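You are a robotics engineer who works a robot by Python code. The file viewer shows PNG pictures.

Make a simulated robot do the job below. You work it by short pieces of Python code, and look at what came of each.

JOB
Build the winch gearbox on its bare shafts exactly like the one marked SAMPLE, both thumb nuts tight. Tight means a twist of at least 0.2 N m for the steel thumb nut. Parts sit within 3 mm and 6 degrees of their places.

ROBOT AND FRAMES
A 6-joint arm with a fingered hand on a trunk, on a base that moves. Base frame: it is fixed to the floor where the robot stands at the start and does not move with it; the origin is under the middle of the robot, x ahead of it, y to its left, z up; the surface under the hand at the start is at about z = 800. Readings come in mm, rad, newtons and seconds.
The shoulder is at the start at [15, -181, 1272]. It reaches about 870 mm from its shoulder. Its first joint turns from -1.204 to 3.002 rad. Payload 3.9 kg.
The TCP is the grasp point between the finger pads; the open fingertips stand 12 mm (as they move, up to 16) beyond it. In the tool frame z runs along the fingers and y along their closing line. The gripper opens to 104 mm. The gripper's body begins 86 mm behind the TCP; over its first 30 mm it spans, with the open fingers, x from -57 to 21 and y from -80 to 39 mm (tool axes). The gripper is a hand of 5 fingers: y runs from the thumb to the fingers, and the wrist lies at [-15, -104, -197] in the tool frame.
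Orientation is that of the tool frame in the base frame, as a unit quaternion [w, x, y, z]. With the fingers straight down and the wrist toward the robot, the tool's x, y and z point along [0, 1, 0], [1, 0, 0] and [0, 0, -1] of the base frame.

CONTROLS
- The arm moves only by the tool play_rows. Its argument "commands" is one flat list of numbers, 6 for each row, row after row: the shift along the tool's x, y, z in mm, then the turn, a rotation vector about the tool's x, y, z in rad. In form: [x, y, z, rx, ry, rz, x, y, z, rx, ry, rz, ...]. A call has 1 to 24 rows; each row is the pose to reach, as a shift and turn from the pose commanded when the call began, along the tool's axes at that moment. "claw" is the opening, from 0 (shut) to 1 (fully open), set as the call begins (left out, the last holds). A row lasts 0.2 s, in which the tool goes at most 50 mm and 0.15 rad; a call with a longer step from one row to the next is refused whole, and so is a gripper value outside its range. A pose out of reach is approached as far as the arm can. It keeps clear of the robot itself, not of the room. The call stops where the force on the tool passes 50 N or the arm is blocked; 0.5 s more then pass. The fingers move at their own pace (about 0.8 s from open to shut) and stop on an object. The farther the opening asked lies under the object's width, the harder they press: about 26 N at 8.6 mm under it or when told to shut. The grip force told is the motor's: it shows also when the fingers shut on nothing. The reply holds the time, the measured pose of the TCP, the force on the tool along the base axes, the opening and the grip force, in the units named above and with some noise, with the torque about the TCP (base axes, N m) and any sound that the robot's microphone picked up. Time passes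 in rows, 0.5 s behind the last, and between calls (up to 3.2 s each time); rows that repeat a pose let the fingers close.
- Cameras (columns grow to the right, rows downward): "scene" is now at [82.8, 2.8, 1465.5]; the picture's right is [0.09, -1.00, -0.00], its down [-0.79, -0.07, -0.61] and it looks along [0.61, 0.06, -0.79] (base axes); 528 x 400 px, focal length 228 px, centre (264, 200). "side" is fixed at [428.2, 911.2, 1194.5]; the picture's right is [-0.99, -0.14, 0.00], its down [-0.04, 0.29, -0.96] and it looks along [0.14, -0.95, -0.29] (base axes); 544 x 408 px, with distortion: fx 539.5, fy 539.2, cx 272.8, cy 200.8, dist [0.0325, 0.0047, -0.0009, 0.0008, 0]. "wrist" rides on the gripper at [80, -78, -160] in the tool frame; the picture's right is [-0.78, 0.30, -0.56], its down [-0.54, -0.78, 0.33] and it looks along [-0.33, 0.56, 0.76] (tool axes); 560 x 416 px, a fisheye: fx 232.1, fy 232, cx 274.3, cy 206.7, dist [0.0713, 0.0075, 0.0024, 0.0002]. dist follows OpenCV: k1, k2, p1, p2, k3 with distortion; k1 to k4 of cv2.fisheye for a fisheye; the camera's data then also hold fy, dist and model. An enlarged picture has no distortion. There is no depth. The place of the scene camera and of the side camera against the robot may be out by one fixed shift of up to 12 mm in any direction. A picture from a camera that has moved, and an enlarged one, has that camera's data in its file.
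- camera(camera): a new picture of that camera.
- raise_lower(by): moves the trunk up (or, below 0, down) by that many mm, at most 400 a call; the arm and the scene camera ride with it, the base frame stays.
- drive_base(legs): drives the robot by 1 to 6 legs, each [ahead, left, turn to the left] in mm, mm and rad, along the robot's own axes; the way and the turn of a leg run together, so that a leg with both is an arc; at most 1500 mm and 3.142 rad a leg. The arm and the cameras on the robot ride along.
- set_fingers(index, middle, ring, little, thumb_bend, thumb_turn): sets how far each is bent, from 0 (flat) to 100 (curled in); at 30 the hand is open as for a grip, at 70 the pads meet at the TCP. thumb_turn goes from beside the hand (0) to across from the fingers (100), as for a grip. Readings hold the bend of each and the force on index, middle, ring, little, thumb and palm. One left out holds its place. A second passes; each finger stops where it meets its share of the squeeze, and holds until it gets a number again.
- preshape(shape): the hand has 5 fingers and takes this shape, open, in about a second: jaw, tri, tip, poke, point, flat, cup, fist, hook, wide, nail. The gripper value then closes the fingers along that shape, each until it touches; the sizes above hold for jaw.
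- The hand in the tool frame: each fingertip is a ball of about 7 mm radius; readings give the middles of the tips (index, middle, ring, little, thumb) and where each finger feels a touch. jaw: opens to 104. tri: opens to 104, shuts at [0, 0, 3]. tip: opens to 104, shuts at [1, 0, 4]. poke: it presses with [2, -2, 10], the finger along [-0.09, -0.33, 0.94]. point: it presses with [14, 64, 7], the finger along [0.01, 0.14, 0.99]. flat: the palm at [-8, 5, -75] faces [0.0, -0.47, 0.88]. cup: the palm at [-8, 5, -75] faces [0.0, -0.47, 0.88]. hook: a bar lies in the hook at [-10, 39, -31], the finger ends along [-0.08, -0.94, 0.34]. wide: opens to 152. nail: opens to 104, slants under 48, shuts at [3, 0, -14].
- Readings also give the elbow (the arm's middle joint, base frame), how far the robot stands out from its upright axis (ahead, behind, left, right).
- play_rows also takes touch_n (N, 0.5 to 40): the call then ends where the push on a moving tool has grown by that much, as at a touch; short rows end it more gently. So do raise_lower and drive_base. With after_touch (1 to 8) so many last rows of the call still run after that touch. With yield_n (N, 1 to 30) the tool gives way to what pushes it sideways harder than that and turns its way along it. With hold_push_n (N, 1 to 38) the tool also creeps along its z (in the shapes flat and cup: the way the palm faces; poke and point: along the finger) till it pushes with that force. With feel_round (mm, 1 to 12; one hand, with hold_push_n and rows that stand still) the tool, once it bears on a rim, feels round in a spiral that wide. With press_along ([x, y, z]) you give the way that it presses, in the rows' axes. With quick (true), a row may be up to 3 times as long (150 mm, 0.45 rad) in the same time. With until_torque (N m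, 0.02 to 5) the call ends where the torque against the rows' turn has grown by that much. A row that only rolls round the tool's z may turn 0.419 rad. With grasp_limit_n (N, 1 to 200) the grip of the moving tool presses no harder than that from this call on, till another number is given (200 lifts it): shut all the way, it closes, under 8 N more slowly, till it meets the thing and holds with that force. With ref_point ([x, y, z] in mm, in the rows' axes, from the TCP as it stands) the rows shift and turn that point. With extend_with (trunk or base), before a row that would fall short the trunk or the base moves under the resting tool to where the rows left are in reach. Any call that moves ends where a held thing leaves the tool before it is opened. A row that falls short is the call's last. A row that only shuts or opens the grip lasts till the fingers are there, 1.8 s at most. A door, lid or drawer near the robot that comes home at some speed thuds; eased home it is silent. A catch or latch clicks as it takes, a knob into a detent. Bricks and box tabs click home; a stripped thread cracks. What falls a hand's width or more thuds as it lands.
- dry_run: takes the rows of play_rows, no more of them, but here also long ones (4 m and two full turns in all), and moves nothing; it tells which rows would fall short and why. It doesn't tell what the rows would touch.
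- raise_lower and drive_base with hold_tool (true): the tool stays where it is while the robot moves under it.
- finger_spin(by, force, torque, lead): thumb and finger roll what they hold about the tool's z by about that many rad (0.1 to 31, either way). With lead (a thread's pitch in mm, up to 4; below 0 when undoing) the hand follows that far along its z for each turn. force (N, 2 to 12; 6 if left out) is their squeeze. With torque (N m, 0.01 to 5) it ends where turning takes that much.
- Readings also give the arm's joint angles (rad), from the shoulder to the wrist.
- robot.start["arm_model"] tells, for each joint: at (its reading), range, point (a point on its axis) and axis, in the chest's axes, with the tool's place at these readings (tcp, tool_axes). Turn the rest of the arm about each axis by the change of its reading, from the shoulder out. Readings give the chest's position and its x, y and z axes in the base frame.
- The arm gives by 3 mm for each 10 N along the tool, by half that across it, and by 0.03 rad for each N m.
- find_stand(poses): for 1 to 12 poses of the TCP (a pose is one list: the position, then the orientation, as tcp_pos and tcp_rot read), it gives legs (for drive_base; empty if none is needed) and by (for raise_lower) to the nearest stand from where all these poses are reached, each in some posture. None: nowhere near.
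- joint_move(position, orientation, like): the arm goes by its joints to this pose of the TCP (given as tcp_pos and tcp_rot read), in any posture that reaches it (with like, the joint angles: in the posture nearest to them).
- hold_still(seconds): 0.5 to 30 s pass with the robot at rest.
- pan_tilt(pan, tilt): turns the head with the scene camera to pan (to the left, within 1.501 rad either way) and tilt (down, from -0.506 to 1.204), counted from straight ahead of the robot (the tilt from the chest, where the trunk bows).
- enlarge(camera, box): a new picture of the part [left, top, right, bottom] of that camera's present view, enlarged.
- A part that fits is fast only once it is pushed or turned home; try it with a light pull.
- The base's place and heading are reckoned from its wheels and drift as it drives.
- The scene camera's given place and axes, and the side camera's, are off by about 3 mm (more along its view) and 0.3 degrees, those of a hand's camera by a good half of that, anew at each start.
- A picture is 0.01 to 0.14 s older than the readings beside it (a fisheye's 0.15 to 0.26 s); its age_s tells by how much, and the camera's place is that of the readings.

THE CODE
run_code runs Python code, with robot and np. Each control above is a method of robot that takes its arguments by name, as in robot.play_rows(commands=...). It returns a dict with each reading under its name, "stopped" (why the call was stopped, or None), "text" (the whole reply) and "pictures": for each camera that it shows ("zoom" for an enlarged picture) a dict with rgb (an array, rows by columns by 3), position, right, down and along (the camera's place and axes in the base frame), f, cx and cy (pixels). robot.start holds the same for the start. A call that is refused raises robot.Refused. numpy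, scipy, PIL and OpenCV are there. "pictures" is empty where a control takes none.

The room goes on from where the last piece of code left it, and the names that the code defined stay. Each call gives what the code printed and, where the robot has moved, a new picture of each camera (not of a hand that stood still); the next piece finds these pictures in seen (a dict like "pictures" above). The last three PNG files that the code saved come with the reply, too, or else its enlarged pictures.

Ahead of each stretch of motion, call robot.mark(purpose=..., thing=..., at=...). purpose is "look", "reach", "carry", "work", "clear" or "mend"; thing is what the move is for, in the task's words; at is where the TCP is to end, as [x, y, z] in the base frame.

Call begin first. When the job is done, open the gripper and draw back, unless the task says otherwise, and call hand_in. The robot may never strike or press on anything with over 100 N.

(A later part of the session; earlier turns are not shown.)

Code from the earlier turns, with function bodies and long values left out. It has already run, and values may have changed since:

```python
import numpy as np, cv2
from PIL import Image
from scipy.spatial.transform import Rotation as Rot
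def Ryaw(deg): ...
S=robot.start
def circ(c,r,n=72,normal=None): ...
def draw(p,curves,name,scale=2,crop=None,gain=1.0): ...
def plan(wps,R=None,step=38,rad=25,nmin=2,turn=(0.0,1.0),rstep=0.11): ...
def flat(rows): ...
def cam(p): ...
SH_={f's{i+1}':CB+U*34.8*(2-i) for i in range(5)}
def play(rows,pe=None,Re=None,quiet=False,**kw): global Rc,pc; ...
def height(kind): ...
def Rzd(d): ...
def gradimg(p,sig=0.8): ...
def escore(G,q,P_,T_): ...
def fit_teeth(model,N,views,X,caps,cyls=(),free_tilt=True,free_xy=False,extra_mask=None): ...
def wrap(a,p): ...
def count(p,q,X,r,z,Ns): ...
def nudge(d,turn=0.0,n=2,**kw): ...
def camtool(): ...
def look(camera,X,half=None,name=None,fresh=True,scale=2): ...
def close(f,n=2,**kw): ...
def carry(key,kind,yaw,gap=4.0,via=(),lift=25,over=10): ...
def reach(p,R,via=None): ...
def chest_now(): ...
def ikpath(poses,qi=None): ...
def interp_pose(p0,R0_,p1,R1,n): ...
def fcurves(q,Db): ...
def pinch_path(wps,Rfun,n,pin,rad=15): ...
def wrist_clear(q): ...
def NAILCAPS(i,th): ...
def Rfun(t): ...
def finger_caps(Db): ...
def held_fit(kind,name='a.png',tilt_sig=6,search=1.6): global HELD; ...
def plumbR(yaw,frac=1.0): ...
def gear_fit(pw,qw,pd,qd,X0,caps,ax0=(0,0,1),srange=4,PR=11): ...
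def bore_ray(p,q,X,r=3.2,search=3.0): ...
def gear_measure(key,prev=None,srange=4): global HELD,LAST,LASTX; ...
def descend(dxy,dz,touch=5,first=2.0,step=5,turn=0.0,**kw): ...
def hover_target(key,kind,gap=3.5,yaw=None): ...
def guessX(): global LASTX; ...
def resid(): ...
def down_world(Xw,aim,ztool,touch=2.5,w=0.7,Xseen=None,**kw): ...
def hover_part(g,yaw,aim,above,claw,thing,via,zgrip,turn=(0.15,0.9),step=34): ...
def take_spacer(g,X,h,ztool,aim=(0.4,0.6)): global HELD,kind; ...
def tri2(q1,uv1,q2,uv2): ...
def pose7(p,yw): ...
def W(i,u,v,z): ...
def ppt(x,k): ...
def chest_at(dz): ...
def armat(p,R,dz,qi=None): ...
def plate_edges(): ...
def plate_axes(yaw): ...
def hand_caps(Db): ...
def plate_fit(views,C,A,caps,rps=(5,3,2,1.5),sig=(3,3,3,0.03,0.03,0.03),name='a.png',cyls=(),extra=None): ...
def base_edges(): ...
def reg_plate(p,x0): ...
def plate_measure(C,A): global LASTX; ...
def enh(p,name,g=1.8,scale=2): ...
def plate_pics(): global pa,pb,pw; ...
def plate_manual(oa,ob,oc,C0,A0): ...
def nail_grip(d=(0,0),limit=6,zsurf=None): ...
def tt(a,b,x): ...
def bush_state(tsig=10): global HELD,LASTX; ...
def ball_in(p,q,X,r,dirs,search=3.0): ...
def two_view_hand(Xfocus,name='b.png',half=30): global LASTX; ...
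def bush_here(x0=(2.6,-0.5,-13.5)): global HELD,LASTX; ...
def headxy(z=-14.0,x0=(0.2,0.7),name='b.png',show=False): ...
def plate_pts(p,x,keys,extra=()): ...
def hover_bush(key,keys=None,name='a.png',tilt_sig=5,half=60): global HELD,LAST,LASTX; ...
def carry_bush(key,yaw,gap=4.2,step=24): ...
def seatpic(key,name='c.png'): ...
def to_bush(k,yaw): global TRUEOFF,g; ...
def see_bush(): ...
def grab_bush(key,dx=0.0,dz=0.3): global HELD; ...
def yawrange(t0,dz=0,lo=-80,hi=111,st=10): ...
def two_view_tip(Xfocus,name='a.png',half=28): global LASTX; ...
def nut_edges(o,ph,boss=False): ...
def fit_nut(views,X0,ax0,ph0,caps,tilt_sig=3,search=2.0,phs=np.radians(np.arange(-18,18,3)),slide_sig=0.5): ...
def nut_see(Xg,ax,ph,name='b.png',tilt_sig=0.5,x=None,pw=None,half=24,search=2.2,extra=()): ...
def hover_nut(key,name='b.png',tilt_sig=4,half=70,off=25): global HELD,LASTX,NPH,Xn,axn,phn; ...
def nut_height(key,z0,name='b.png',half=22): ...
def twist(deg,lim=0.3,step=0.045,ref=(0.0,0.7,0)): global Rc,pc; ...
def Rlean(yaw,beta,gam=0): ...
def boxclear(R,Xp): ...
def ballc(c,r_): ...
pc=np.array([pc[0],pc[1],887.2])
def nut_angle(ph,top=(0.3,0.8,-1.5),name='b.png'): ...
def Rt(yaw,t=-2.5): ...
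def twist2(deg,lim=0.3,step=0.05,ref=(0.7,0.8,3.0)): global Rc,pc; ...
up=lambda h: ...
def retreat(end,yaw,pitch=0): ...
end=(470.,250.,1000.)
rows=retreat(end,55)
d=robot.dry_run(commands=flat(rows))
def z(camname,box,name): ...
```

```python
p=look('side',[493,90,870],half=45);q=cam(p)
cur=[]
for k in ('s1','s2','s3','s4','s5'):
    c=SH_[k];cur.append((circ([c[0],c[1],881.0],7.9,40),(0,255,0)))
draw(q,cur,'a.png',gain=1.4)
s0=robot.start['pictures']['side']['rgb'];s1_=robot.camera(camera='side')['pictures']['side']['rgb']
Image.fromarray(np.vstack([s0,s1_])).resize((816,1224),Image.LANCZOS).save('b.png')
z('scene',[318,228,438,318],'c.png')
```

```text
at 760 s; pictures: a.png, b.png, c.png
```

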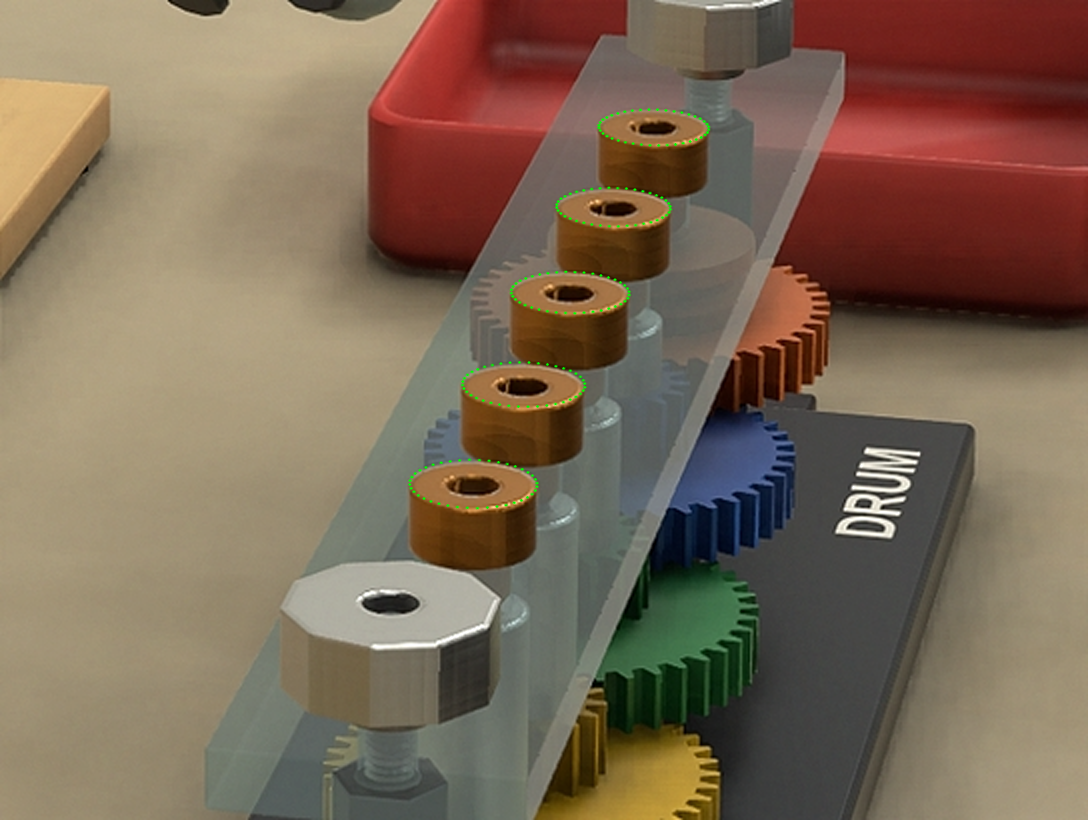

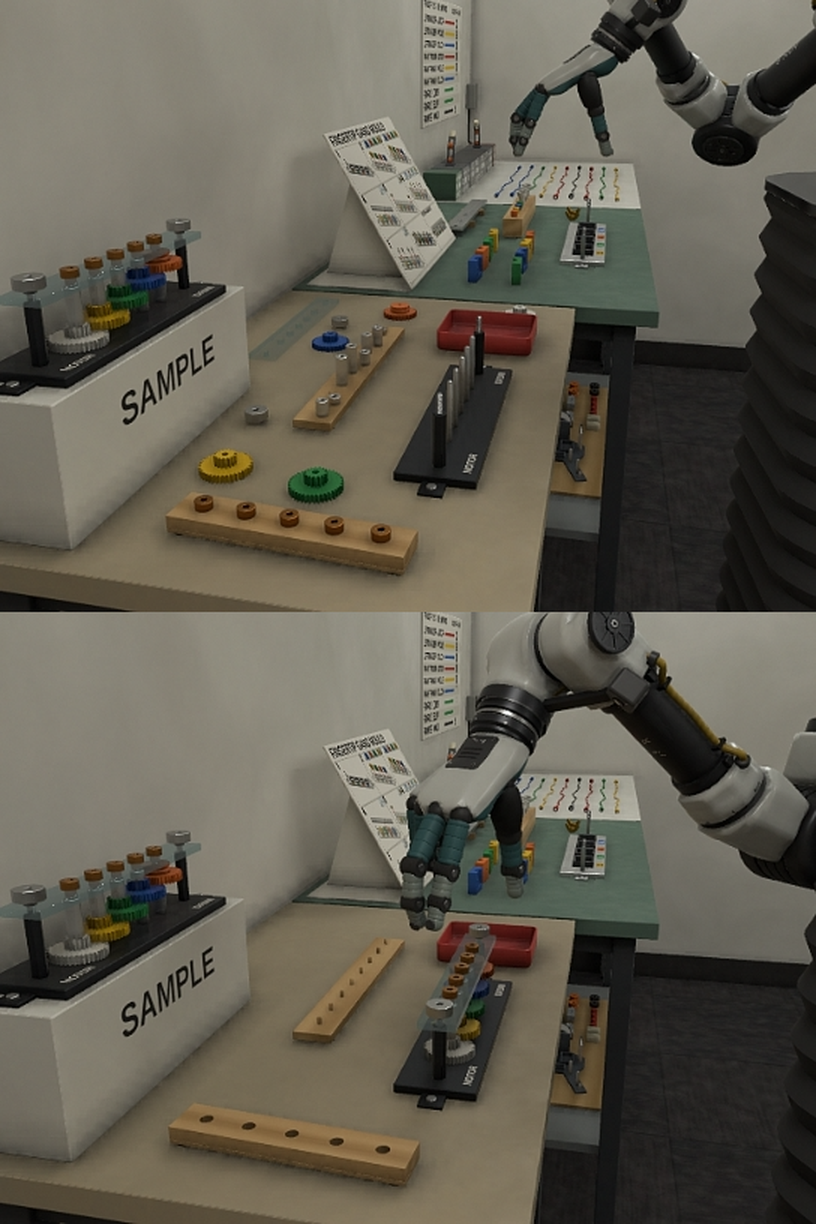

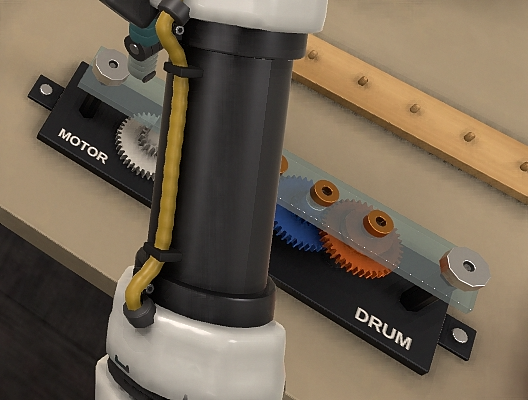

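Request:
hand_in()

```text
Handed in.
```

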